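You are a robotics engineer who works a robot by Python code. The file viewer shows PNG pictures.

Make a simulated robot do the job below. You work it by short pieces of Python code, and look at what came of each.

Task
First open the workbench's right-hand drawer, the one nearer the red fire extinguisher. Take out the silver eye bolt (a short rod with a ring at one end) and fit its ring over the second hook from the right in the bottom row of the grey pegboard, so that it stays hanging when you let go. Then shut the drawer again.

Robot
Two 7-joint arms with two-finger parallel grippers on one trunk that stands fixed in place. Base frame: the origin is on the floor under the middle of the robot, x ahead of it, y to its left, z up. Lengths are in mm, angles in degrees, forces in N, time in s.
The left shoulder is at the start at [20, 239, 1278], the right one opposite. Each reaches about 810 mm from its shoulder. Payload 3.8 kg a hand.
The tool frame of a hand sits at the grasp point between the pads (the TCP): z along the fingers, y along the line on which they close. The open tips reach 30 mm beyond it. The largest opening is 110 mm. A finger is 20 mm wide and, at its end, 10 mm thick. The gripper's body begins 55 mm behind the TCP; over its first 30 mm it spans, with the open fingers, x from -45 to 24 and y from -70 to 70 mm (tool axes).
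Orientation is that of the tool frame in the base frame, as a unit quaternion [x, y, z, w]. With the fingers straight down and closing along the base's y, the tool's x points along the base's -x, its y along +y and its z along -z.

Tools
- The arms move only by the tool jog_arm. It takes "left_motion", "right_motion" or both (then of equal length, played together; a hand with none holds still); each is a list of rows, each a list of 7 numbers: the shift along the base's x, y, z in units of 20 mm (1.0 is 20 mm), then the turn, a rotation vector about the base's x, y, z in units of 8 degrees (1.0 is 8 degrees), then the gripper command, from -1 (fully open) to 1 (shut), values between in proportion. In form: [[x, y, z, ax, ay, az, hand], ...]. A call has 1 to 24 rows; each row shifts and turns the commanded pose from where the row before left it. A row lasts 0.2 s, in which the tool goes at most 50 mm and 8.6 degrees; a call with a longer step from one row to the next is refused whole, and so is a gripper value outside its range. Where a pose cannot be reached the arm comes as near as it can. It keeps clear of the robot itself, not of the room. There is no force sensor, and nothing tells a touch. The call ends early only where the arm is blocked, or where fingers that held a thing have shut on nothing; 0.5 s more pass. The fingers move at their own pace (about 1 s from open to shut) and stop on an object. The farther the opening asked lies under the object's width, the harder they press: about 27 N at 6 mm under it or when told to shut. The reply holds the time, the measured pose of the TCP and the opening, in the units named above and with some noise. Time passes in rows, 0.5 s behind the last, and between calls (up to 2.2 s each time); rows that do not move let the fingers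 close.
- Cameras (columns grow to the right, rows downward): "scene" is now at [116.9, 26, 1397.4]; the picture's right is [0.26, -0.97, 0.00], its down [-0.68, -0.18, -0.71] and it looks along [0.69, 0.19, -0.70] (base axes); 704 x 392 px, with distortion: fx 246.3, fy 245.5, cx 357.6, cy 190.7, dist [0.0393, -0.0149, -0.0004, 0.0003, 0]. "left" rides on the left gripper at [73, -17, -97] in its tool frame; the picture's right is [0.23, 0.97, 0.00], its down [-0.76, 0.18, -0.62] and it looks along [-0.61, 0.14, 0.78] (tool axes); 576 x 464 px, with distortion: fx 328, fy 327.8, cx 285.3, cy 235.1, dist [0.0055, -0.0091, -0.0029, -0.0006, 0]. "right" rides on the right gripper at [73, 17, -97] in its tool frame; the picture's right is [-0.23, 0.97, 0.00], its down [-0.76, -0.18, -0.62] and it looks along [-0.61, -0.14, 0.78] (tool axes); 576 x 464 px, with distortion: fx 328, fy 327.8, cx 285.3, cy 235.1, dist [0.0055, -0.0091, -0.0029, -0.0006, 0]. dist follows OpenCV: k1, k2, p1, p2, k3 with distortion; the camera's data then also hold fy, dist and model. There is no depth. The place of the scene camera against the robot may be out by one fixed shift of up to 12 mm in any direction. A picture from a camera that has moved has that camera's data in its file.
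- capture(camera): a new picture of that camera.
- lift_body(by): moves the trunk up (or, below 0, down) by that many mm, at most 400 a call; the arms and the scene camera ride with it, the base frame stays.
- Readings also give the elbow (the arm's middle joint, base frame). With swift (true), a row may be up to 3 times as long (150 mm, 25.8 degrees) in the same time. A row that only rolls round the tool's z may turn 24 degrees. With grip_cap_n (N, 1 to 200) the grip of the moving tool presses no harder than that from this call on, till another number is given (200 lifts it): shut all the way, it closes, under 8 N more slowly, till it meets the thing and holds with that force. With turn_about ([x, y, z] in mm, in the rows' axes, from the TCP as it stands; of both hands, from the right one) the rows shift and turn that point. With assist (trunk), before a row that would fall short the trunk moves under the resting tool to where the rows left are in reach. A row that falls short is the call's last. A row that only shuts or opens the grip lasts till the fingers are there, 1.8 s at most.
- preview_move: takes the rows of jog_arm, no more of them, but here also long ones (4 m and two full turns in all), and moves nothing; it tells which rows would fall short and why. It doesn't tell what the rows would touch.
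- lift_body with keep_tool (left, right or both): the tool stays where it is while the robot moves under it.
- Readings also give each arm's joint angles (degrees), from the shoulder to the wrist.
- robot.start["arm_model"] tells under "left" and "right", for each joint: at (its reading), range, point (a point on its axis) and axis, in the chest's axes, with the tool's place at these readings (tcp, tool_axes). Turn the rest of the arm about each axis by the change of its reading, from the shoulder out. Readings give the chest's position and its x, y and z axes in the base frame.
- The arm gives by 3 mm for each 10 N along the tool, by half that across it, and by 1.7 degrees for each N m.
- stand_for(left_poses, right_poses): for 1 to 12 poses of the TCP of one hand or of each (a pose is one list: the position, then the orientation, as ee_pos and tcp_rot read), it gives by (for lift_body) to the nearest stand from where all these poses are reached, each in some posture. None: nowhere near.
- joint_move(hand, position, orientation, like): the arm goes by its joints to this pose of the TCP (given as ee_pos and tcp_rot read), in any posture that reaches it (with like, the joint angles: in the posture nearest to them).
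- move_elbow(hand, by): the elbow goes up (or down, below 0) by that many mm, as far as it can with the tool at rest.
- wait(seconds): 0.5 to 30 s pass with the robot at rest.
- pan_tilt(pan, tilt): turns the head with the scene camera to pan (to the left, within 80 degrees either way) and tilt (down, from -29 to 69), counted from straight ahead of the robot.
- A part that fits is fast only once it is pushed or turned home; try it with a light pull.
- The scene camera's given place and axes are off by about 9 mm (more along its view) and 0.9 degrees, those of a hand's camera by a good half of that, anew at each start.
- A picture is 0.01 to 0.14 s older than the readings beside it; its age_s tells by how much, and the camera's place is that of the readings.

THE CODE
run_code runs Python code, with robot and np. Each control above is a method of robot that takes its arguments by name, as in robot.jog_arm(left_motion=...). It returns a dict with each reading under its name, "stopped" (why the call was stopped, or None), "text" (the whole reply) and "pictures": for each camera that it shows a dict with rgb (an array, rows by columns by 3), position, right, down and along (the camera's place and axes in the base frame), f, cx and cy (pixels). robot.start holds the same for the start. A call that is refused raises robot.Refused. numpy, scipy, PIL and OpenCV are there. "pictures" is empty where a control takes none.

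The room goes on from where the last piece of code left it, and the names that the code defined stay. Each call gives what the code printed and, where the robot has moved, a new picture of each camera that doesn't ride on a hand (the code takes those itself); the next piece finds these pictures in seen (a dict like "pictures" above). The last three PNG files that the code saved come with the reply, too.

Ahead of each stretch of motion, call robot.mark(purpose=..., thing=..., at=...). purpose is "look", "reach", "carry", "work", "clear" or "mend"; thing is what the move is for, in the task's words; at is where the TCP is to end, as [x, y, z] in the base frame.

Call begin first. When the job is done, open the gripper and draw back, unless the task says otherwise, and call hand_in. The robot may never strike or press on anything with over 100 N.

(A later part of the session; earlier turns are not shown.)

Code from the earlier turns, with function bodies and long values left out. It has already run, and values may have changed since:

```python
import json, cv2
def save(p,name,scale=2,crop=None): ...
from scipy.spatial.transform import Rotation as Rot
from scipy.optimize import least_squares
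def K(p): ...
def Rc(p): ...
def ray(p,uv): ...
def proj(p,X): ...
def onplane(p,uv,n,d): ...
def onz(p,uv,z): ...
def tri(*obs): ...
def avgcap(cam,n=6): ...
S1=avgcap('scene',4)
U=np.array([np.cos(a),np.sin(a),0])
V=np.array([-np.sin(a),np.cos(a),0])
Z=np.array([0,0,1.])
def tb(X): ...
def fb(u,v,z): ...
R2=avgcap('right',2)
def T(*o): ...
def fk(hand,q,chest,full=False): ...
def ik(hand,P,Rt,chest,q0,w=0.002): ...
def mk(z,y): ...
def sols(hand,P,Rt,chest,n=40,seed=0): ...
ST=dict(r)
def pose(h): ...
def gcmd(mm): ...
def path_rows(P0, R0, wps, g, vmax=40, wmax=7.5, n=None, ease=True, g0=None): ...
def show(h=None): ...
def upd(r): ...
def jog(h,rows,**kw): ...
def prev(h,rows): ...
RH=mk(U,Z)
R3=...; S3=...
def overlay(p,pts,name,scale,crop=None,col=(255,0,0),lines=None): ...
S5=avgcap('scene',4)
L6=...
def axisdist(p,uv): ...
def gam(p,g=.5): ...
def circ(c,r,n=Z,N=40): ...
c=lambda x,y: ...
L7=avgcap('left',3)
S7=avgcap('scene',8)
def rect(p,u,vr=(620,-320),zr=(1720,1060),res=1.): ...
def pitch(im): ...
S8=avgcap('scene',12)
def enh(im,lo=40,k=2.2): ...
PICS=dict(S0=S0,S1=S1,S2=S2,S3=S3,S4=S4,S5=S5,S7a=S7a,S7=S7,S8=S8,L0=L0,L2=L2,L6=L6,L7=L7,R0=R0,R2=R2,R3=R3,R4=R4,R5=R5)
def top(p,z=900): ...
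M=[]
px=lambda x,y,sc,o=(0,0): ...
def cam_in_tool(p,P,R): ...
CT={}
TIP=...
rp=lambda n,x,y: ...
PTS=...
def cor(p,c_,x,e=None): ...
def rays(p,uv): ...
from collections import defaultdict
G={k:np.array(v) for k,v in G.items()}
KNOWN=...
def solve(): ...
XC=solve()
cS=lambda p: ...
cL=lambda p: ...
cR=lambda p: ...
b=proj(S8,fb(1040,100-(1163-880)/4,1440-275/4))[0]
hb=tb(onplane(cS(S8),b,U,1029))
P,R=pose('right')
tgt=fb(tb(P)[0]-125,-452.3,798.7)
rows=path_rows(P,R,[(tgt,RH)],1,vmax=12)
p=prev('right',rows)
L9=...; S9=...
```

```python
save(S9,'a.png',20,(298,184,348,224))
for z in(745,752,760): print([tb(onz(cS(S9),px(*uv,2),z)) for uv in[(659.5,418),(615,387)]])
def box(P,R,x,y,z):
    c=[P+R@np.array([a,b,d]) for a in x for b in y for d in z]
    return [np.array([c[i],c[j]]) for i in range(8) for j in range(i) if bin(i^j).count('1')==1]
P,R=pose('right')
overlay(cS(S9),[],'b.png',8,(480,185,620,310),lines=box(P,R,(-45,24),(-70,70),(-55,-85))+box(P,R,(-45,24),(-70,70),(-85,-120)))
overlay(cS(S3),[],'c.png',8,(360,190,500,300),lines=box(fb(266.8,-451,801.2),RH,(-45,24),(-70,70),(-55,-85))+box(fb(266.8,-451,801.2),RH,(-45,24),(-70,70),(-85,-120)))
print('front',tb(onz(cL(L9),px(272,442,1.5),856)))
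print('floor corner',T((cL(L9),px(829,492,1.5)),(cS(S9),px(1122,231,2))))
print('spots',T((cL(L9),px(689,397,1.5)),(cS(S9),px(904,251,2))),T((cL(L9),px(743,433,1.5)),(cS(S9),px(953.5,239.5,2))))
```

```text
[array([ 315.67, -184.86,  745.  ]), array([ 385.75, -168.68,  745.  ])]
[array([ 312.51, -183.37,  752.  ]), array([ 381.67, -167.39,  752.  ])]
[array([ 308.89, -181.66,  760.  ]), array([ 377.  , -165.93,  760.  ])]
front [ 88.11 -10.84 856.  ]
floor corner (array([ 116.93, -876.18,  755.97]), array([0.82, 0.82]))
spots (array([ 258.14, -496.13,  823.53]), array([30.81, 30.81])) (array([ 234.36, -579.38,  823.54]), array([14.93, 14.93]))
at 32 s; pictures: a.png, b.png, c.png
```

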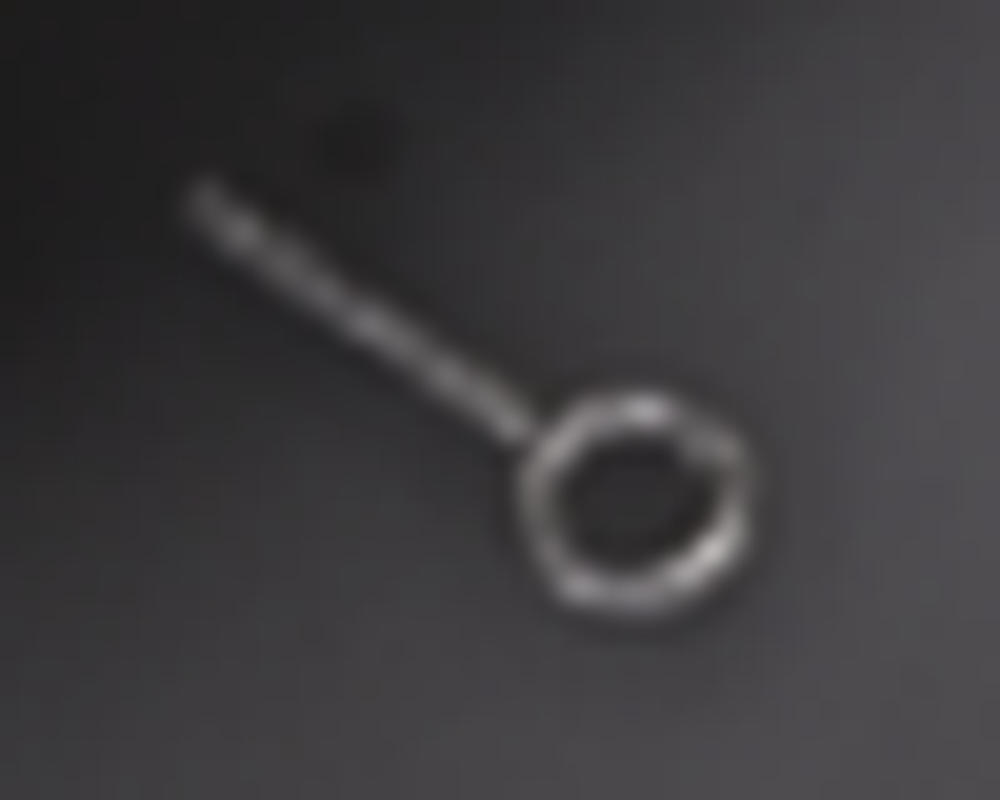

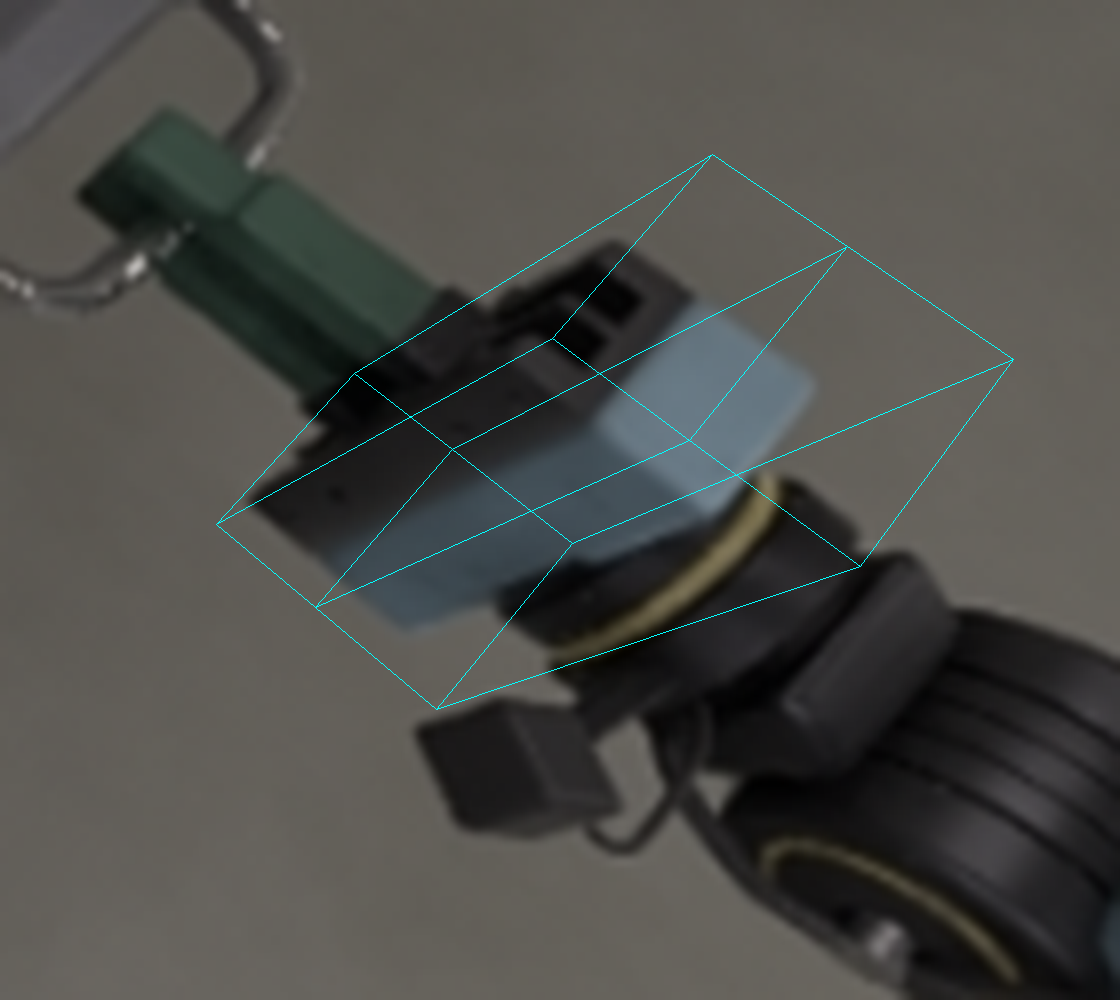

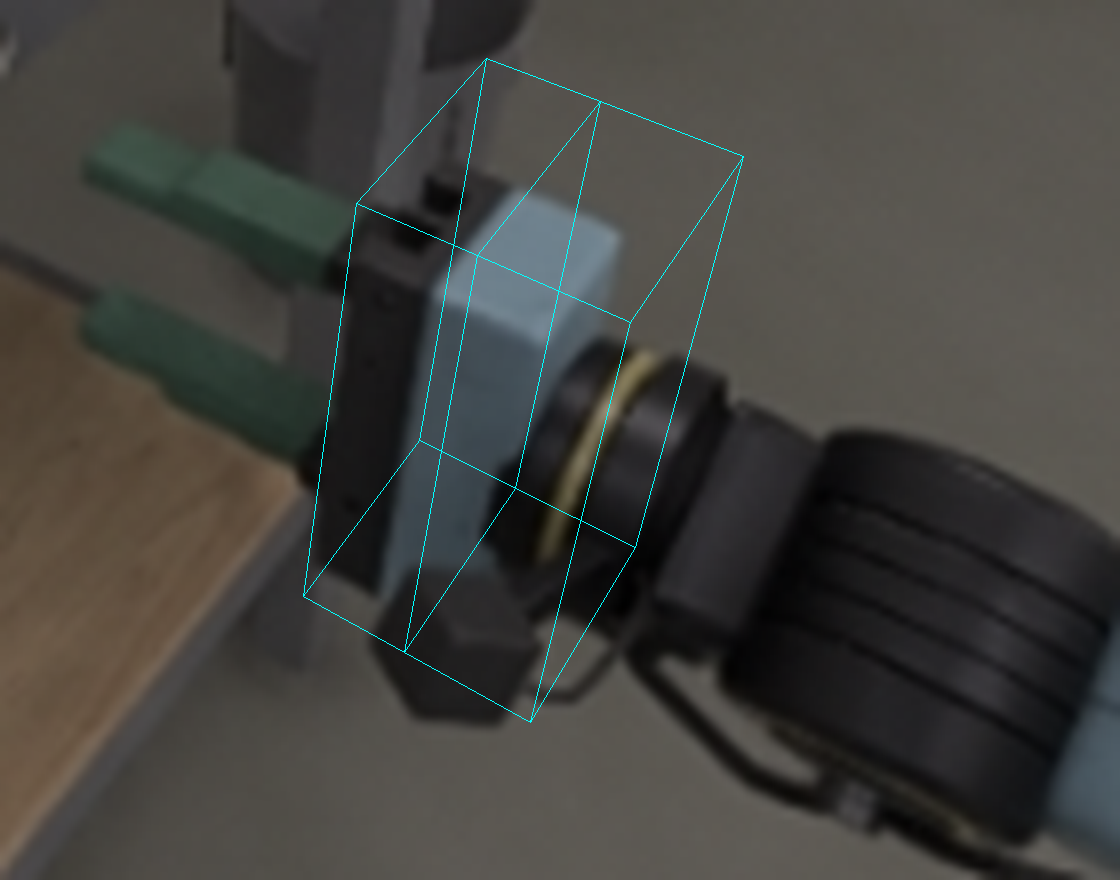

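```python
def Rg(beta):
    b=np.radians(beta);return mk(U*np.sin(b)-Z*np.cos(b),V)
RG=Rg(7);print(tb(RG[:,0]))
P,R=pose('left')
Rmid=Rot.from_euler('z',90,degrees=True).as_matrix()@R
Rmid2=Rot.from_euler('z',-15,degrees=True).as_matrix()@RG
tip=fb(312,-182,756);pre=tip-RG[:,2]*(30+100)
rows=path_rows(P,R,[(fb(370,-135,1075),Rmid),(fb(292,-180,945),Rmid2),(pre,RG)],gcmd(50),wmax=8.1)
p=prev('left',rows[:23]+[list(np.sum(rows[23:],0)[:6])+[0]] if len(rows)>24 else rows)
print(len(rows))
if 'every row' in p['text']:
    robot.mark(purpose='reach',thing='silver eye bolt',at=(tip-30*RG[:,2]).tolist())
    jog('left',rows)
    L10=avgcap('left',5);S10=avgcap('scene',3);PL10=pose('left')
    save(L10,'a.png',2)
```

```text
[-0.99 -0.   -0.12]
22 left hand would fall short: row 17, 18, 19, 20, 21, 22 (row 17: joint 1, 2 at its end (1 is at the shoulder); short by 21.0 mm and 8.0 degrees; another posture of the arm reaches the last pose; with assist the robot looks for a place from which the rows are in reach)
22
at 32 s; pictures: scene
```

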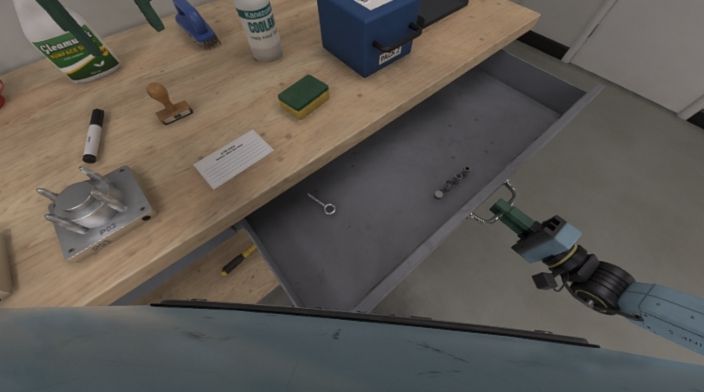

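```python
chest=np.array(ST['chest position']);q0=np.array(ST['left_joint angles']);print(q0)
def desc(h,q,chest):
    P,R,pts=fk(h,q,chest,True);return f"q{q.round()} elb{tb(pts[3]).round()} wr{tb(pts[5]).round()} tip{tb(P+30*R[:,2]).round()}"
for name,P_ in(('grasp',tip-30*RG[:,2]),('pre',fb(292,-182,990))):
    print(name)
    for m,q in sols('left',P_,RG,chest,30)[:14:2]: print(round(m),desc('left',q,chest))
def Rh(pitch,yaw=-8,roll=0):
    R=mk(U,-V)
    return Rot.from_rotvec(Z*np.radians(yaw)).as_matrix()@Rot.from_rotvec(V*np.radians(pitch)).as_matrix()@Rot.from_rotvec(U*np.radians(roll)).as_matrix()@R
print(tb(Rh(30)[:,0]),tb(Rh(30)[:,2]))
ch2=np.array([0,0,1465.])
for m,q in sols('left',fb(950,35,1400)-27*Rh(32)[:,2],Rh(32),ch2,40)[:20:2]: print(round(m),desc('left',q,ch2))
```

```text
[-41.9 122.6  58.3 111.4 116.3 -91.3 -82.5]
grasp
34 q[  71.   26. -107.  110. -120.   78.  -44.] elb[ 467.   35. 1071.] wr[ 285. -182.  974.] tip[ 312. -182.  756.]
21 q[ 52.  27. -84. 110.  48. -94. 125.] elb[439.  74. 993.] wr[ 285. -182.  974.] tip[ 312. -182.  756.]
17 q[  45.   27.  -77.  110. -136.   98.  -59.] elb[423.  83. 969.] wr[ 285. -182.  974.] tip[ 312. -182.  756.]
10 q[  34.   23.  -64.  110.   35. -105.  112.] elb[386.  96. 930.] wr[ 285. -182.  974.] tip[ 312. -182.  756.]
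5 q[  26.   18.  -54.  110.   26. -110.  104.] elb[349. 101. 903.] wr[ 285. -182.  974.] tip[ 312. -182.  756.]
2 q[   0.  -21.  -15.  110.  152.  109. -130.] elb[119.  47. 879.] wr[ 285. -182.  974.] tip[ 312. -182.  756.]
2 q[ 102.    4. -145.  110.   77.  -41.  153.] elb[ 414.  -70. 1220.] wr[ 285. -182.  974.] tip[ 312. -182.  756.]
pre
21 q[ 97.  27. -96. 123.  89. -89. 141.] elb[ 481.   27. 1208.] wr[ 269. -182. 1179.] tip[ 296. -182.  960.]
15 q[ 132.   11. -132.  123.  110.  -50.  135.] elb[ 391.    6. 1377.] wr[ 269. -182. 1179.] tip[ 296. -182.  960.]
10 q[ 80.  26. -80. 123. -99. 105. -40.] elb[ 478.   26. 1130.] wr[ 269. -182. 1179.] tip[ 296. -182.  960.]
2 q[  72.   24.  -72.  123.   77. -113.  138.] elb[ 468.   23. 1092.] wr[ 269. -182. 1179.] tip[ 296. -182.  960.]
2 q[  72.   24.  -72.  123. -103.  113.  -42.] elb[ 468.   23. 1092.] wr[ 269. -182. 1179.] tip[ 296. -182.  960.]
2 q[  72.   24.  -72.  123.   77. -113.  138.] elb[ 468.   23. 1092.] wr[ 269. -182. 1179.] tip[ 296. -182.  960.]
[ 0.5  -0.07  0.87] [ 0.86 -0.12 -0.5 ]
37 q[ 93.  14.  84.  46. 119.  43. -34.] elb[ 474.   14. 1486.] wr[ 768.   61. 1515.] tip[ 953.   35. 1398.]
30 q[100.  14.  98.  46. -72. -38. 142.] elb[ 472.   16. 1512.] wr[ 768.   61. 1515.] tip[ 953.   35. 1398.]
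26 q[  81.   55.  -56.   46. -138.   52.   29.] elb[ 505.  187. 1449.] wr[ 768.   61. 1515.] tip[ 953.   35. 1398.]
20 q[  79.   54.  -52.   46.   40.  -53. -152.] elb[ 505.  185. 1445.] wr[ 768.   61. 1515.] tip[ 953.   35. 1398.]
18 q[ 84.  16.  64.  46. -44. -51. 154.] elb[ 479.   24. 1448.] wr[ 768.   61. 1515.] tip[ 953.   35. 1398.]
14 q[ 81.  18.  56.  46. -37. -54. 158.] elb[ 481.   32. 1435.] wr[ 768.   61. 1515.] tip[ 953.   35. 1398.]
8 q[-58. 135.  17.  46. -75.  23.  42.] elb[ 491.  163. 1564.] wr[ 768.   61. 1515.] tip[ 953.   35. 1398.]
7 q[ -59.  133.   21.   46.  101.  -25. -137.] elb[ 492.  167. 1561.] wr[ 768.   61. 1515.] tip[ 953.   35. 1398.]
6 q[ -60.  132.   26.   46.   96.  -26. -136.] elb[ 493.  173. 1555.] wr[ 768.   61. 1515.] tip[ 953.   35. 1398.]
2 q[ 73.  26.  33.  46. -18. -59. 170.] elb[ 489.   67. 1407.] wr[ 768.   61. 1515.] tip[ 953.   35. 1398.]
at 32 s; pictures: none, as the robot has not moved
```

```python
Pp=fb(292,-182,1000)
for like in([105,25,-104,123,-87,80,-40],[125,16,-125,123,-75,58,-42],[105,25,-104,123,93,-80,140]):
    q1,e=ik('left',Pp,RG,chest,like);print(e)
    for t in np.linspace(0,1,11): print(desc('left',q0+(q1-q0)*t,chest))
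```

```text
2.8362997387449735e-06
q[-42. 123.  58. 111. 116. -91. -82.] elb[ 467.  237. 1311.] wr[ 482.  -61. 1332.] tip[ 482.  -61. 1112.]
q[-27. 113.  42. 113.  96. -74. -78.] elb[ 449.  299. 1295.] wr[ 520.   10. 1325.] tip[ 594.  -53. 1128.]
q[-12. 103.  26. 114.  76. -57. -74.] elb[ 436.  343. 1255.] wr[ 544.   67. 1298.] tip[ 673.  -39. 1156.]
q[  3.  93.  10. 115.  56. -39. -70.] elb[ 432.  362. 1202.] wr[ 555.   95. 1256.] tip[ 705.  -48. 1183.]
q[ 17.  84.  -7. 116.  35. -22. -65.] elb[ 439.  353. 1149.] wr[ 555.   85. 1212.] tip[ 682.  -95. 1208.]
q[ 32.  74. -23. 117.  15.  -5. -61.] elb[ 456.  318. 1107.] wr[ 540.   41. 1181.] tip[ 599. -165. 1231.]
q[ 47.  64. -39. 119.  -5.  13. -57.] elb[ 476.  263. 1087.] wr[ 507.  -23. 1171.] tip[ 461. -227. 1239.]
q[ 62.  55. -55. 120. -25.  30. -52.] elb[ 495.  196. 1094.] wr[ 455.  -88. 1177.] tip[ 307. -249. 1204.]
q[ 77.  45. -72. 121. -45.  47. -48.] elb[ 504.  129. 1128.] wr[ 388. -139. 1190.] tip[ 201. -229. 1117.]
q[ 91.  35. -88. 122. -66.  64. -44.] elb[ 497.   71. 1185.] wr[ 321. -170. 1196.] tip[ 198. -196. 1015.]
q[ 106.   26. -104.  123.  -86.   82.  -39.] elb[ 472.   27. 1255.] wr[ 269. -182. 1189.] tip[ 296. -182.  970.]
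5.204169912084494e-06
q[-42. 123.  58. 111. 116. -91. -82.] elb[ 467.  237. 1311.] wr[ 482.  -61. 1332.] tip[ 482.  -61. 1112.]
q[-25. 112.  40. 113.  97. -76. -79.] elb[ 447.  305. 1293.] wr[ 523.   17. 1325.] tip[ 593.  -38. 1124.]
q[ -8. 101.  22. 114.  78. -61. -75.] elb[ 433.  350. 1247.] wr[ 548.   77. 1293.] tip[ 671.  -18. 1137.]
q[  9.  91.   3. 115.  59. -46. -71.] elb[ 433.  363. 1188.] wr[ 558.   97. 1245.] tip[ 705.  -35. 1149.]
q[ 25.  80. -15. 116.  40. -31. -67.] elb[ 446.  341. 1133.] wr[ 553.   71. 1202.] tip[ 687. -101. 1171.]
q[ 42.  70. -33. 117.  21. -16. -63.] elb[ 468.  291. 1100.] wr[ 529.    9. 1179.] tip[ 604. -195. 1210.]
q[ 59.  59. -52. 119.   2.  -1. -59.] elb[ 491.  223. 1098.] wr[ 481.  -64. 1181.] tip[ 454. -273. 1245.]
q[ 76.  49. -70. 120. -17.  14. -55.] elb[ 505.  150. 1130.] wr[ 413. -127. 1195.] tip[ 278. -297. 1230.]
q[ 93.  38. -88. 121. -36.  30. -51.] elb[ 501.   86. 1191.] wr[ 341. -166. 1204.] tip[ 156. -267. 1141.]
q[ 110.   27. -106.  122.  -55.   45.  -47.] elb[ 473.   40. 1270.] wr[ 286. -182. 1199.] tip[ 161. -218. 1021.]
q[ 127.   17. -125.  123.  -74.   60.  -43.] elb[ 421.   18. 1351.] wr[ 269. -182. 1189.] tip[ 296. -182.  970.]
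2.8249747579173844e-06
q[-42. 123.  58. 111. 116. -91. -82.] elb[ 467.  237. 1311.] wr[ 482.  -61. 1332.] tip[ 482.  -61. 1112.]
q[-27. 113.  42. 113. 114. -90. -60.] elb[ 449.  299. 1295.] wr[ 520.   10. 1325.] tip[ 520.   -3. 1105.]
q[-12. 103.  26. 114. 112. -89. -38.] elb[ 436.  343. 1255.] wr[ 544.   67. 1298.] tip[ 534.   36. 1080.]
q[  3.  93.  10. 115. 110. -88. -16.] elb[ 432.  362. 1202.] wr[ 556.   95. 1256.] tip[ 529.   42. 1044.]
q[ 17.  84.  -7. 116. 107. -87.   7.] elb[ 439.  353. 1149.] wr[ 555.   85. 1212.] tip[ 507.   13. 1010.]
q[ 32.  74. -23. 117. 105. -87.  29.] elb[ 456.  318. 1107.] wr[ 540.   41. 1181.] tip[470. -40. 989.]
q[ 47.  64. -39. 119. 103. -86.  51.] elb[ 476.  263. 1087.] wr[ 507.  -23. 1170.] tip[ 420. -100.  983.]
q[ 62.  55. -55. 120. 101. -85.  74.] elb[ 495.  196. 1094.] wr[ 455.  -88. 1177.] tip[ 364. -149.  986.]
q[ 77.  45. -72. 121.  99. -84.  96.] elb[ 504.  129. 1128.] wr[ 388. -139. 1190.] tip[ 314. -178.  987.]
q[ 91.  35. -88. 122.  96. -83. 118.] elb[ 497.   71. 1185.] wr[ 321. -170. 1196.] tip[ 286. -187.  979.]
q[ 106.   26. -104.  123.   94.  -82.  141.] elb[ 472.   27. 1255.] wr[ 269. -182. 1189.] tip[ 296. -182.  970.]
at 32 s; pictures: none, as the robot has not moved
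```

```python
ch2=np.array([0,0,1450.])
for name,P_ in(('grasp',tip-30*RG[:,2]),('pre',fb(292,-182,1000))):
    print(name)
    for m,q in sols('left',P_,RG,ch2,24)[:12:2]: print(round(m),desc('left',q,ch2))
for like in([60,25,-100,100,-110,50,-50],[60,25,-100,100,70,-50,130]):
    q1,e=ik('left',Pp,RG,ch2,like);print(e)
    for t in np.linspace(0,1,11): print(desc('left',q0+(q1-q0)*t,ch2))
qt=lambda R:Rot.from_matrix(R).as_quat().tolist()
ps=[list(tip-30*RG[:,2])+qt(RG),list(fb(950,35,1400)-27*Rh(32)[:,2])+qt(Rh(32)),list(fb(980,35,1380)-27*Rh(15)[:,2])+qt(Rh(15))]
print(robot.stand_for(left_poses=[[float(x) for x in p] for p in ps])['text'])
```

```text
grasp
29 q[  39.    6. -105.   47.   46.  -48.  114.] elb[ 325.   17. 1194.] wr[ 285. -182.  974.] tip[ 312. -182.  756.]
27 q[  43.    4. -116.   47. -126.   45.  -61.] elb[ 331.    2. 1206.] wr[ 285. -182.  974.] tip[ 312. -182.  756.]
22 q[  34.    6.  -93.   47. -142.   52.  -71.] elb[ 316.   31. 1182.] wr[ 285. -182.  974.] tip[ 312. -182.  756.]
19 q[ 14.  -4. -35.  47.  -2. -60.  81.] elb[ 228.   57. 1145.] wr[ 285. -182.  974.] tip[ 312. -182.  756.]
9 q[ 10. -14. -10.  47. -21. -57.  68.] elb[ 184.   40. 1147.] wr[ 285. -182.  974.] tip[ 312. -182.  756.]
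2 q[  52.   -4. -145.   47.   76.  -33.  127.] elb[ 325.  -41. 1235.] wr[ 285. -182.  974.] tip[ 312. -182.  756.]
pre
34 q[  58.   24. -102.  102. -130.   79.  -47.] elb[ 438.   45. 1284.] wr[ 269. -182. 1189.] tip[ 296. -182.  970.]
28 q[ 48.  25. -89. 102.  43. -87. 126.] elb[ 419.   70. 1245.] wr[ 269. -182. 1189.] tip[ 296. -182.  970.]
26 q[  46.   25.  -87.  102. -138.   88.  -56.] elb[ 415.   74. 1239.] wr[ 269. -182. 1189.] tip[ 296. -182.  970.]
12 q[  84.   10. -135.  102.   65.  -54.  150.] elb[ 433.  -43. 1396.] wr[ 269. -182. 1189.] tip[ 296. -182.  970.]
11 q[  16.   12.  -48.  102.   13. -104.   94.] elb[ 290.  113. 1147.] wr[ 269. -182. 1189.] tip[ 296. -182.  970.]
2 q[  -4.  -21.  -14.  102.  152.   98. -127.] elb[ 102.   63. 1150.] wr[ 269. -182. 1189.] tip[ 296. -182.  970.]
6.055502220279532e-05
q[-42. 123.  58. 111. 116. -91. -82.] elb[ 466.  237. 1585.] wr[ 480.  -61. 1605.] tip[ 480.  -61. 1385.]
q[-31. 112.  41. 111.  92. -75. -78.] elb[ 453.  295. 1560.] wr[ 537.    8. 1574.] tip[ 615.  -37. 1373.]
q[-20. 102.  24. 110.  68. -59. -74.] elb[ 441.  338. 1517.] wr[ 574.   70. 1520.] tip[ 713.    1. 1364.]
q[ -9.  92.   7. 109.  44. -42. -70.] elb[ 433.  360. 1461.] wr[ 590.  106. 1448.] tip[ 757.   11. 1341.]
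q[  2.  82. -10. 108.  20. -26. -66.] elb[ 430.  358. 1401.] wr[ 585.  105. 1369.] tip[ 744.  -32. 1303.]
q[ 12.  72. -27. 107.  -4.  -9. -62.] elb[ 432.  333. 1346.] wr[ 561.   68. 1297.] tip[ 668. -120. 1259.]
q[ 23.  62. -44. 106. -29.   7. -58.] elb[ 439.  287. 1302.] wr[ 518.    5. 1244.] tip[ 532. -213. 1213.]
q[ 34.  52. -61. 105. -53.  23. -54.] elb[ 446.  226. 1276.] wr[ 458.  -66. 1214.] tip[ 367. -258. 1158.]
q[ 45.  42. -78. 104. -77.  40. -50.] elb[ 452.  157. 1270.] wr[ 389. -127. 1202.] tip[ 241. -239. 1084.]
q[  56.   31.  -95.  103. -101.   56.  -46.] elb[ 453.   87. 1285.] wr[ 321. -166. 1196.] tip[ 217. -193. 1004.]
q[  67.   21. -112.  102. -125.   72.  -42.] elb[ 446.   21. 1318.] wr[ 269. -182. 1189.] tip[ 296. -182.  970.]
6.0547401567719766e-05
q[-42. 123.  58. 111. 116. -91. -82.] elb[ 466.  237. 1585.] wr[ 480.  -61. 1605.] tip[ 480.  -61. 1385.]
q[-31. 112.  41. 111. 110. -89. -60.] elb[ 453.  295. 1560.] wr[ 537.    8. 1574.] tip[ 540.    4. 1354.]
q[-20. 102.  24. 110. 104. -88. -38.] elb[ 441.  338. 1516.] wr[ 574.   70. 1520.] tip[ 570.   60. 1300.]
q[ -9.  92.   7. 109.  98. -86. -16.] elb[ 433.  360. 1461.] wr[ 590.  106. 1448.] tip[ 571.   89. 1230.]
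q[  2.  82. -10. 108.  92. -84.   6.] elb[ 430.  358. 1401.] wr[ 585.  105. 1369.] tip[ 547.   82. 1153.]
q[ 12.  72. -27. 107.  86. -82.  28.] elb[ 432.  333. 1346.] wr[ 561.   68. 1297.] tip[ 504.   42. 1086.]
q[ 23.  62. -44. 106.  79. -80.  50.] elb[ 439.  287. 1302.] wr[ 518.    5. 1244.] tip[ 449.  -17. 1036.]
q[ 34.  52. -61. 105.  73. -78.  72.] elb[ 446.  226. 1276.] wr[ 458.  -66. 1214.] tip[ 389.  -77. 1006.]
q[ 45.  42. -78. 104.  67. -76.  94.] elb[ 452.  157. 1270.] wr[ 389. -127. 1202.] tip[ 335. -127.  989.]
q[ 56.  31. -95. 103.  61. -74. 116.] elb[ 453.   87. 1285.] wr[ 321. -166. 1196.] tip[ 300. -161.  978.]
q[  67.   21. -112.  102.   55.  -72.  138.] elb[ 446.   21. 1318.] wr[ 269. -182. 1189.] tip[ 296. -182.  970.]
by: None
at 32 s; pictures: scene
```

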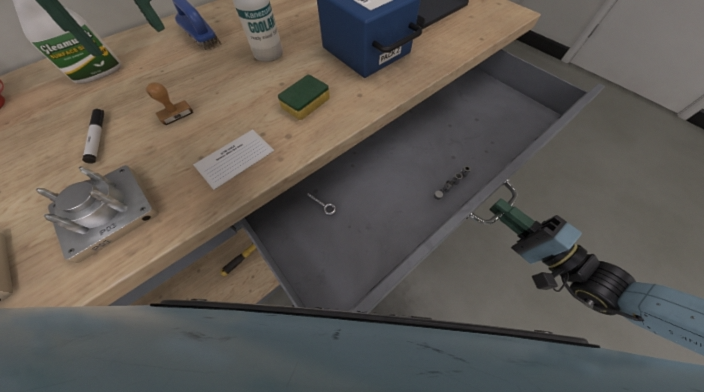

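```python
def sf(*ps): return robot.stand_for(left_poses=[[float(x) for x in list(P)+qt(R)] for P,R in ps])['text']
g_=(tip-30*RG[:,2],RG)
hp=lambda u,z,pitch,yaw=-8:(fb(u,35,z)-27*Rh(pitch,yaw)[:,2],Rh(pitch,yaw))
print('grasp',sf(g_),'pre',sf((Pp,RG)))
for a_ in[(950,1400,32),(950,1400,25),(950,1400,15),(965,1385,25),(965,1385,15),(980,1380,15),(980,1380,5),(990,1380,5)]:
    print(a_,sf(hp(*a_)),'| with grasp',sf(g_,hp(*a_)))
```

```text
grasp by: 0.0 pre by: 0.0
(950, 1400, 32) by: None | with grasp by: None
(950, 1400, 25) by: 200.0 | with grasp by: 200.0
(950, 1400, 15) by: 200.0 | with grasp by: 200.0
(965, 1385, 25) by: None | with grasp by: None
(965, 1385, 15) by: 200.0 | with grasp by: 200.0
(980, 1380, 15) by: None | with grasp by: None
(980, 1380, 5) by: 200.0 | with grasp by: 200.0
(990, 1380, 5) by: None | with grasp by: None
at 32 s; pictures: scene
```

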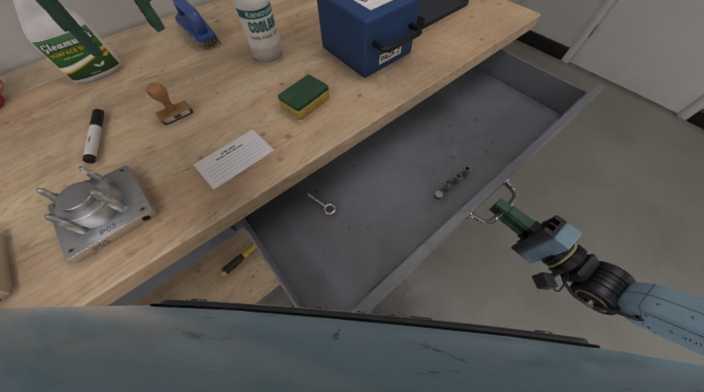

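```python
def longrows(P,R,wps,g):
    rows=[]
    for P1,R1 in wps:
        rows.append(list((P1-P)/20)+list(np.degrees(Rot.from_matrix(R1@R.T).as_rotvec())/8)+[g]);P,R=P1,R1
    return [[float(x) for x in r_] for r_ in rows]
sh=chest+np.array([20,238.8,0])
wps=[hp(u,1130,25) for u in(850,950,960,970,975,980,985,990,995,1000)]
print([np.linalg.norm(P-190*R[:,2]-sh).round() for P,R in wps])
prev('left',longrows(*pose('left'),wps,0));
```

```text
[np.float64(482.0), np.float64(580.0), np.float64(589.0), np.float64(599.0), np.float64(604.0), np.float64(609.0), np.float64(614.0), np.float64(619.0), np.float64(624.0), np.float64(629.0)]
10 left hand would fall short: row 8, 9, 10 (row 8: joint 1 at its end (1 is at the shoulder); short by 7.0 mm and 0.0 degrees; no clear posture reaches the last pose from here; with assist the robot looks for a place from which the rows are in reach)
at 32 s; pictures: scene
```

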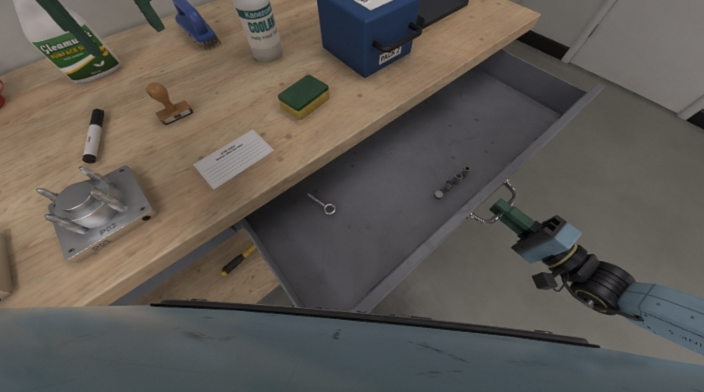

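```python
P,R=pose('right')
robot.mark(purpose='clear',thing="right-hand drawer's handle",at=(P-60*U).tolist())
jog('right',[[0,0,0,0,0,0,gcmd(45)]]+path_rows(P,R,[(P-60*U,RH)],gcmd(45),vmax=25))
robot.mark(purpose='reach',thing='silver eye bolt',at=(tip-30*RG[:,2]).tolist())
r=upd(robot.lift_body(by=270));show()
if not r['stopped']:
    Pp=fb(290,-182,985)
    try:
        r=upd(robot.joint_move(hand='left',position=Pp.tolist(),orientation=qt(RG),like=[62,22,-108,100,52,-73,134]));print(r['text']);show()
    except robot.Refused as e: print('refused',e)
L10=avgcap('left',5);S10=avgcap('scene',3);PL10=pose('left')
save(L10,'a.png',2)
```

```text
right uvz [ -24.04 -452.41  798.3 ] x [ 0.  1. -0.] y [-0.  0.  1.] z [ 1. -0.  0.] open 45.1 q [-1.9, 72.4, -60.4, 93.5, -141.2, -56.5, -83.1] elb [-359. -398. 1056.]
chest [0.6, 0.5, 1177.7] t 34.0 stopped None
left uvz [ 479.84  -61.66 1410.  ] x [ 1.    0.09 -0.  ] y [ 0.09 -1.    0.  ] z [-0. -0. -1.] open 60.0 q [-41.8, 122.7, 58.2, 111.4, 116.4, -91.3, -82.6] elb [ 464.  235. 1581.]
right uvz [ -22.91 -452.41 1066.8 ] x [ 0.  1. -0.] y [-0.01  0.    1.  ] z [ 1.   -0.    0.01] open 45.1 q [-1.5, 72.4, -60.9, 93.4, -141.1, -56.5, -83.1] elb [-359. -401. 1323.]
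chest [0.4, 0.3, 1445.5] t 37.9 stopped None
t: 43.3
left_ee_pos: [333.4, 76.4, 984.8]
left_tcp_rot: [-0.384, 0.921, 0.024, 0.054]
left_opening: 60.0
left_joint angles: [59.2, 22.6, -104.4, 100.6, 50.4, -76.8, 134.0]
left_elbow: [279.7, 335.4, 1280.5]
right_ee_pos: [304.4, -335.9, 1069.2]
right_tcp_rot: [0.269, 0.651, 0.655, 0.272]
right_opening: 45.1
right_joint angles: [-1.5, 72.4, -60.8, 93.4, -141.1, -56.5, -83.1]
right_elbow: [33.1, -536.7, 1321.9]
trunk travel left (down, up): [-543.0, 27.0]
chest position: [-0.2, 0.3, 1446.1]
chest axes: [[1.0, 0.0, 0.0], [0.0, 1.0, 0.0], [0.0, 0.0, 1.0]]
head pan, tilt: [5.0, 59.9]
left uvz [ 289.77 -181.73  984.8 ] x [-0.99 -0.   -0.12] y [-0.  1.  0.] z [ 0.12  0.   -0.99] open 60.0 q [59.2, 22.6, -104.4, 100.6, 50.4, -76.8, 134.0] elb [ 435.   39. 1280.]
right uvz [ -22.27 -452.76 1069.2 ] x [ 0.  1. -0.] y [-0.01  0.    1.  ] z [ 1.   -0.    0.01] open 45.1 q [-1.5, 72.4, -60.8, 93.4, -141.1, -56.5, -83.1] elb [-356. -403. 1322.]
chest [-0.2, 0.3, 1446.1] t 43.3 stopped None
at 43 s; pictures: scene, a.png
```

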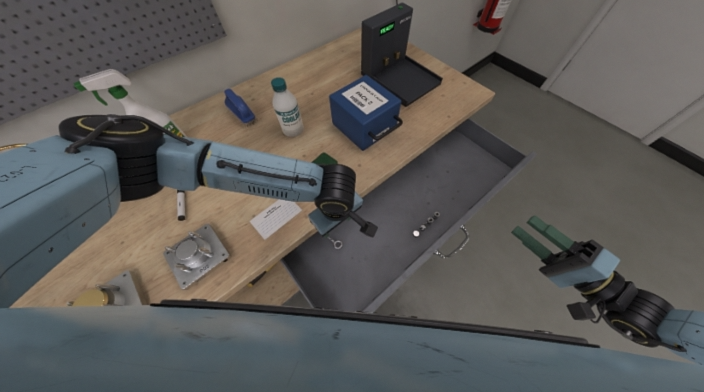

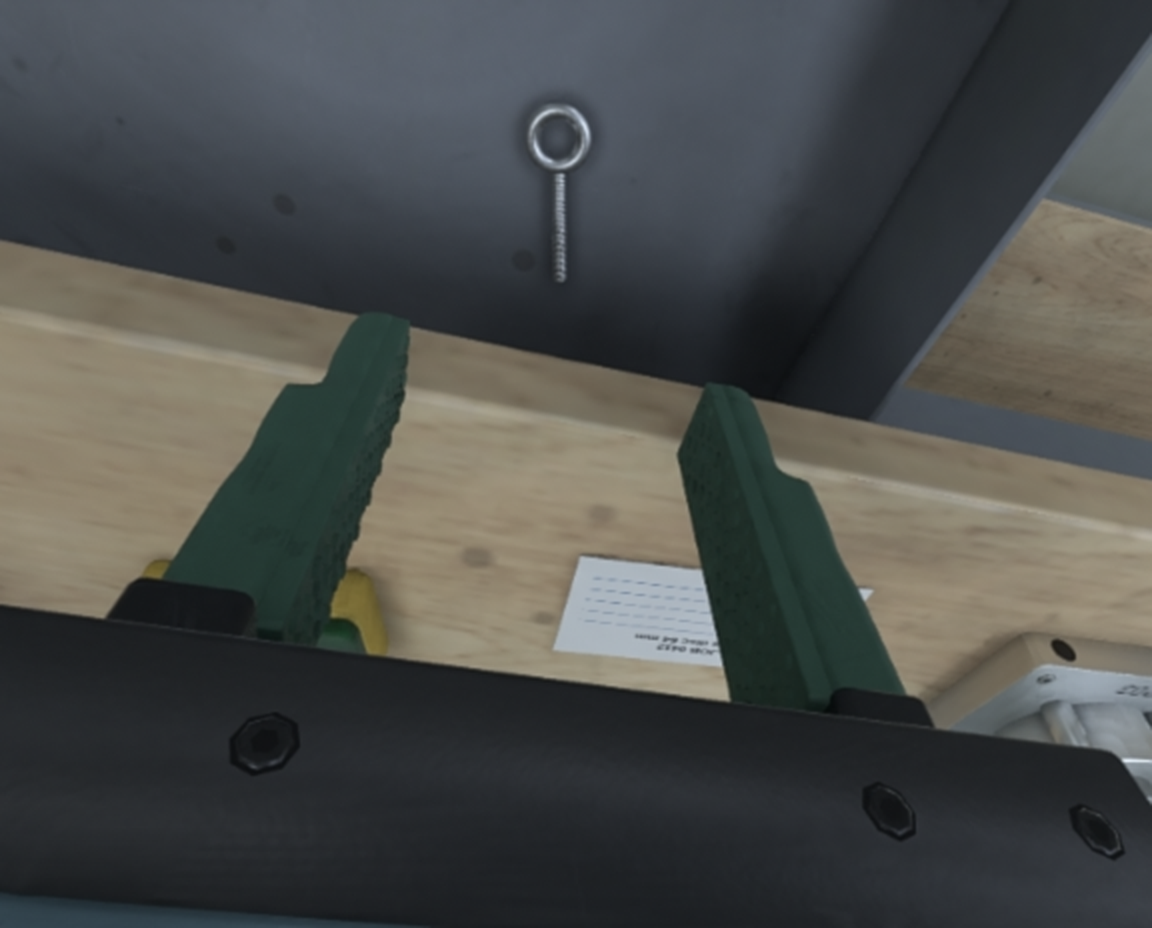

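```python
o1=(cL(L10),px(559.5,137,2));o2=(cS(S9),px(637,503,20,(298,184)))
print('ring',T(o1,o2))
S5s=cS(S5);S5s['position']=S5s['position']-124.5*U
print('ring',T(o1,o2,(S5s,px(408,318,14,(205,140)))))
print('end',T((cL(L10),px(560.5,281,2)),(cS(S9),px(192,190,20,(298,184)))))
print([tb(onz(*o1,z)) for z in(745,752,760)])
print('edge',[tb(onz(cL(L10),px(*uv,2),900)) for uv in[(10,312),(550,418),(1140,533)]],[tb(onplane(cL(L10),px(*uv,2),U,349.5)) for uv in[(10,241),(550,356),(1140,477)]])
print('card',tb(onz(cL(L10),px(581,556,2),902.5)),'(416.5,-146.5)')
tip=fb(310,-182,755)
rows=path_rows(*pose('left'),[(tip-RG[:,2]*75-2*U,RG)],gcmd(46),vmax=30)
p=prev('left',rows+longrows(tip-RG[:,2]*75,RG,[(tip-RG[:,2]*15,RG)],0))
if 'every row' in p['text']:
    jog('left',rows)
    L11=avgcap('left',5);S11=avgcap('scene',3);PL11=pose('left')
    save(L11,'a.png',2);save(S11,'b.png',8,(270,180,400,290))
```

```text
ring (array([ 311.61, -183.04,  753.13]), array([0.09, 0.09]))
ring (array([ 312.66, -183.37,  750.02]), array([0.52, 0.42, 0.37]))
end (array([ 379.29, -167.05,  754.94]), array([0.44, 0.44]))
[array([ 314.39, -182.62,  745.  ]), array([ 312.07, -182.95,  752.  ]), array([ 309.43, -183.33,  760.  ])]
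edge [array([ 347.75, -333.59,  900.  ]), array([ 347.87, -173.84,  900.  ]), array([349.02,  59.81, 900.  ])] [array([ 349.5 , -354.75,  862.98]), array([ 349.5 , -174.89,  863.56]), array([349.5 ,  86.67, 862.89])]
card [ 413.88 -146.62  902.5 ] (416.5,-146.5)
7 every row is in reach
left uvz [ 298.47 -180.67  828.8 ] x [-0.99  0.   -0.13] y [ 0.  1. -0.] z [ 0.13 -0.   -0.99] open 45.8 q [45.1, 11.8, -108.4, 65.9, 44.7, -56.1, 124.3] elb [ 368.   26. 1212.]
chest [-0.2, 0.4, 1446.5] t 44.9 stopped None
at 45 s; pictures: scene, a.png, b.png
```

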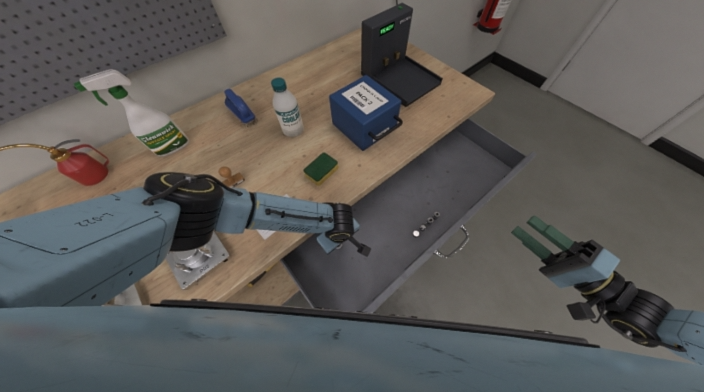

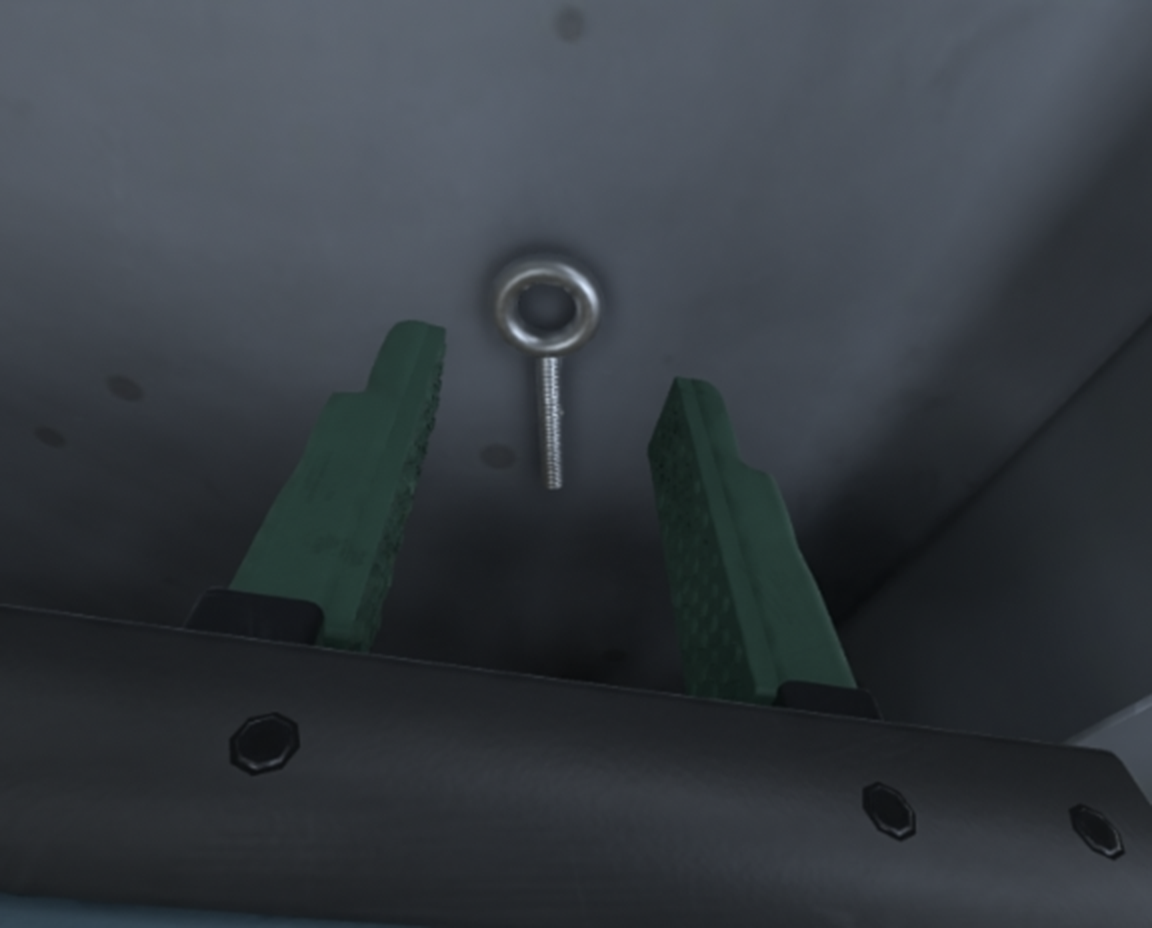

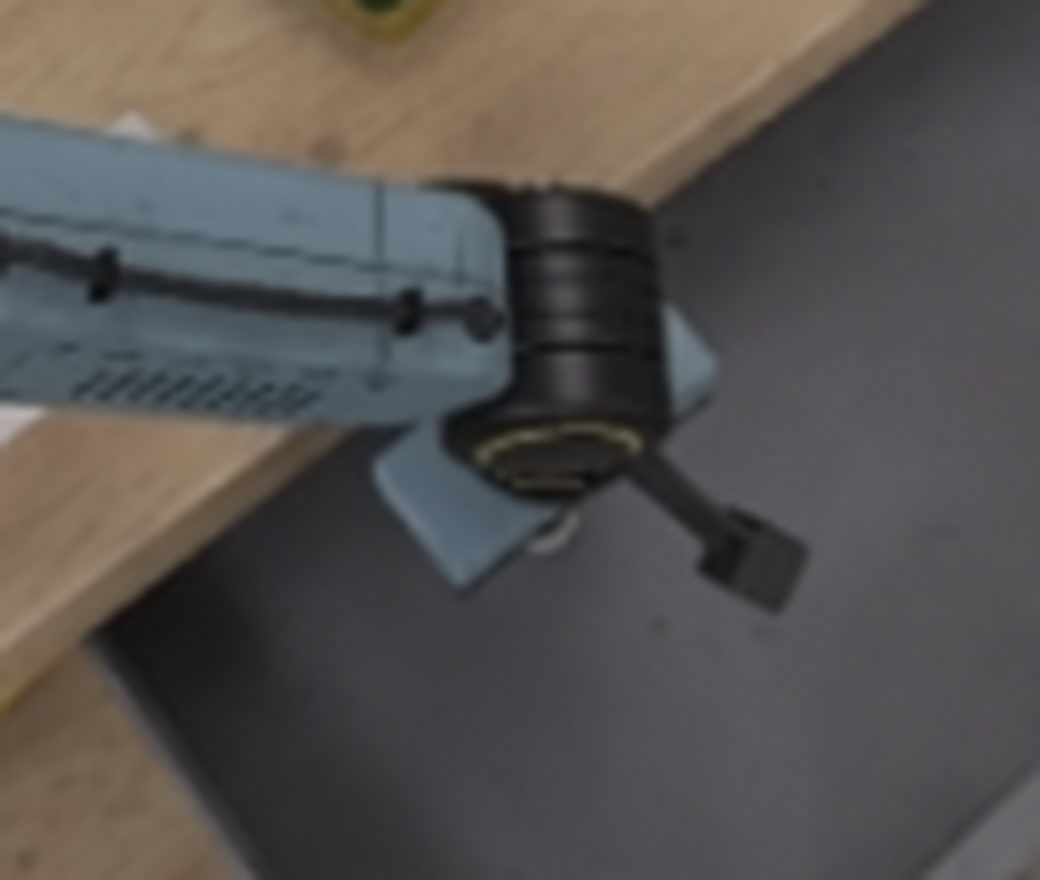

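```python
a_,b_=cL(L10),cL(L11)
print('ring',T(o1,(b_,px(547.5,307,2))),T(o1,o2,(b_,px(547.5,307,2))))
for p1,p2 in[((523,261),(498,456)),((284,204),(125,388)),((226,245),(51,437)),((560.5,281),(554,488))]:
    print(T((a_,px(*p1,2)),(b_,px(*p2,2))))
for z in(750,754): print([tb(onz(b_,px(*uv,2),z)) for uv in[(547.5,307),(494,307),(601,307),(518,307),(577,307),(539,365),(560,365)]])
c_=onz(b_,px(547.5,307,2),753)
overlay(gam(b_,.7),[c_],'a.png',12,(235,115,315,195),lines=[circ(c_,15),circ(c_,8.5)])
```

```text
ring (array([ 313.42, -183.41,  748.12]), array([0.65, 0.65])) (array([ 312.83, -183.6 ,  749.67]), array([0.75, 0.3 , 0.62]))
(array([ 379.08, -188.09,  742.78]), array([0.52, 0.52]))
(array([ 376.13, -307.29,  746.14]), array([0.72, 0.72]))
(array([ 405.57, -337.73,  746.26]), array([0.68, 0.68]))
(array([ 380.54, -167.31,  751.89]), array([0.51, 0.51]))
[array([ 312.33, -184.2 ,  750.  ]), array([ 315.85, -198.39,  750.  ]), array([ 308.83, -170.06,  750.  ]), array([ 314.27, -192.02,  750.  ]), array([ 310.39, -176.4 ,  750.  ]), array([ 331.88, -182.75,  750.  ]), array([ 330.38, -176.76,  750.  ])]
[array([ 309.88, -184.5 ,  754.  ]), array([ 313.31, -198.34,  754.  ]), array([ 306.47, -170.72,  754.  ]), array([ 311.77, -192.13,  754.  ]), array([ 308. , -176.9,  754. ]), array([ 328.94, -183.09,  754.  ]), array([ 327.48, -177.25,  754.  ])]
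at 45 s; pictures: a.png
```

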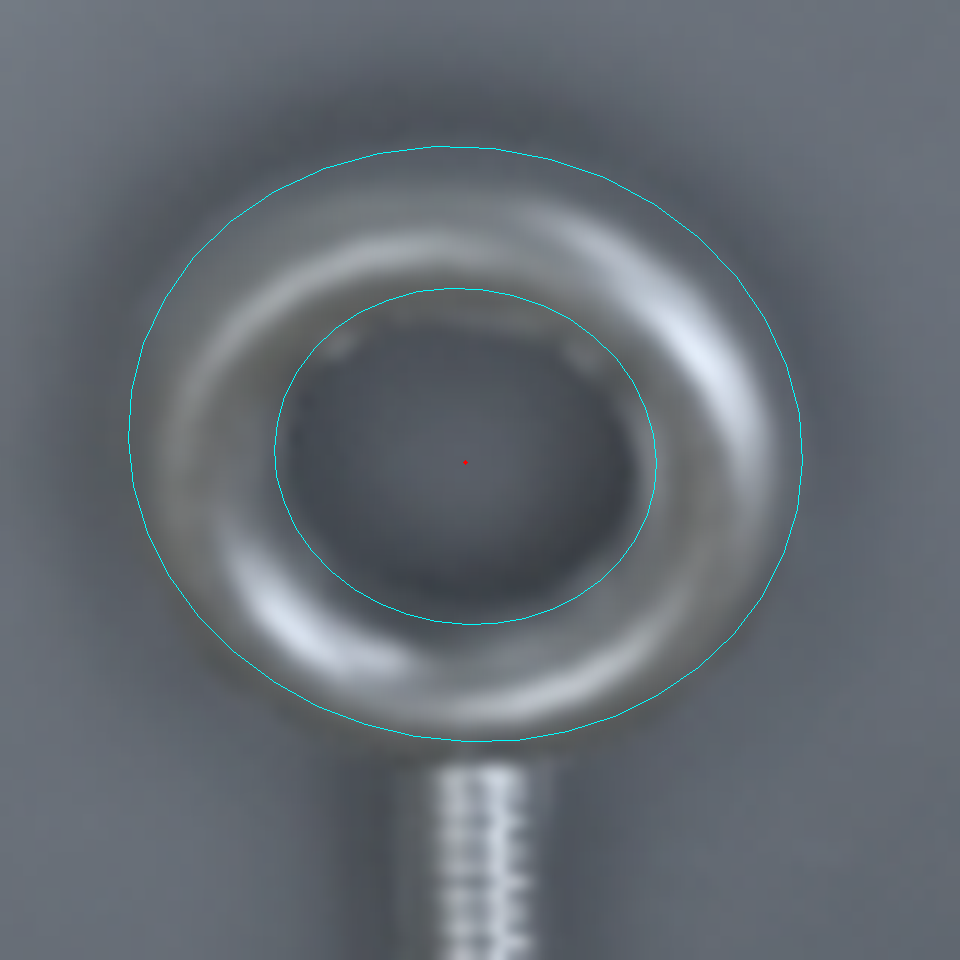

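```python
tip=fb(313,-184,747.3);tg=tip-30*RG[:,2];print(tb(tg))
rows=path_rows(*pose('left'),[(tg,RG)],gcmd(46),vmax=12)
jog('left',rows)
L12=avgcap('left',5);PL12=pose('left')
b2=cL(L12);P,R=PL12
overlay(gam(b2,.7),[P+R@np.array([x,y,30]) for x in(-10,0,10) for y in(-23,23)],'a.png',5,(160,130,400,330),lines=[circ(fb(313,-184,750),14.5)])
print(tb(P+30*R[:,2]))
```

```text
[ 309.34 -184.    777.08]
left uvz [ 310.77 -185.05  778.1 ] x [-0.99  0.   -0.13] y [ 0.  1. -0.] z [ 0.13 -0.   -0.99] open 45.9 q [39.2, 4.0, -106.5, 44.0, 48.4, -46.6, 113.2] elb [ 321.    9. 1192.]
chest [-0.2, 0.3, 1446.5] t 46.3 stopped None
[ 314.59 -185.08  748.34]
at 46 s; pictures: scene, a.png
```

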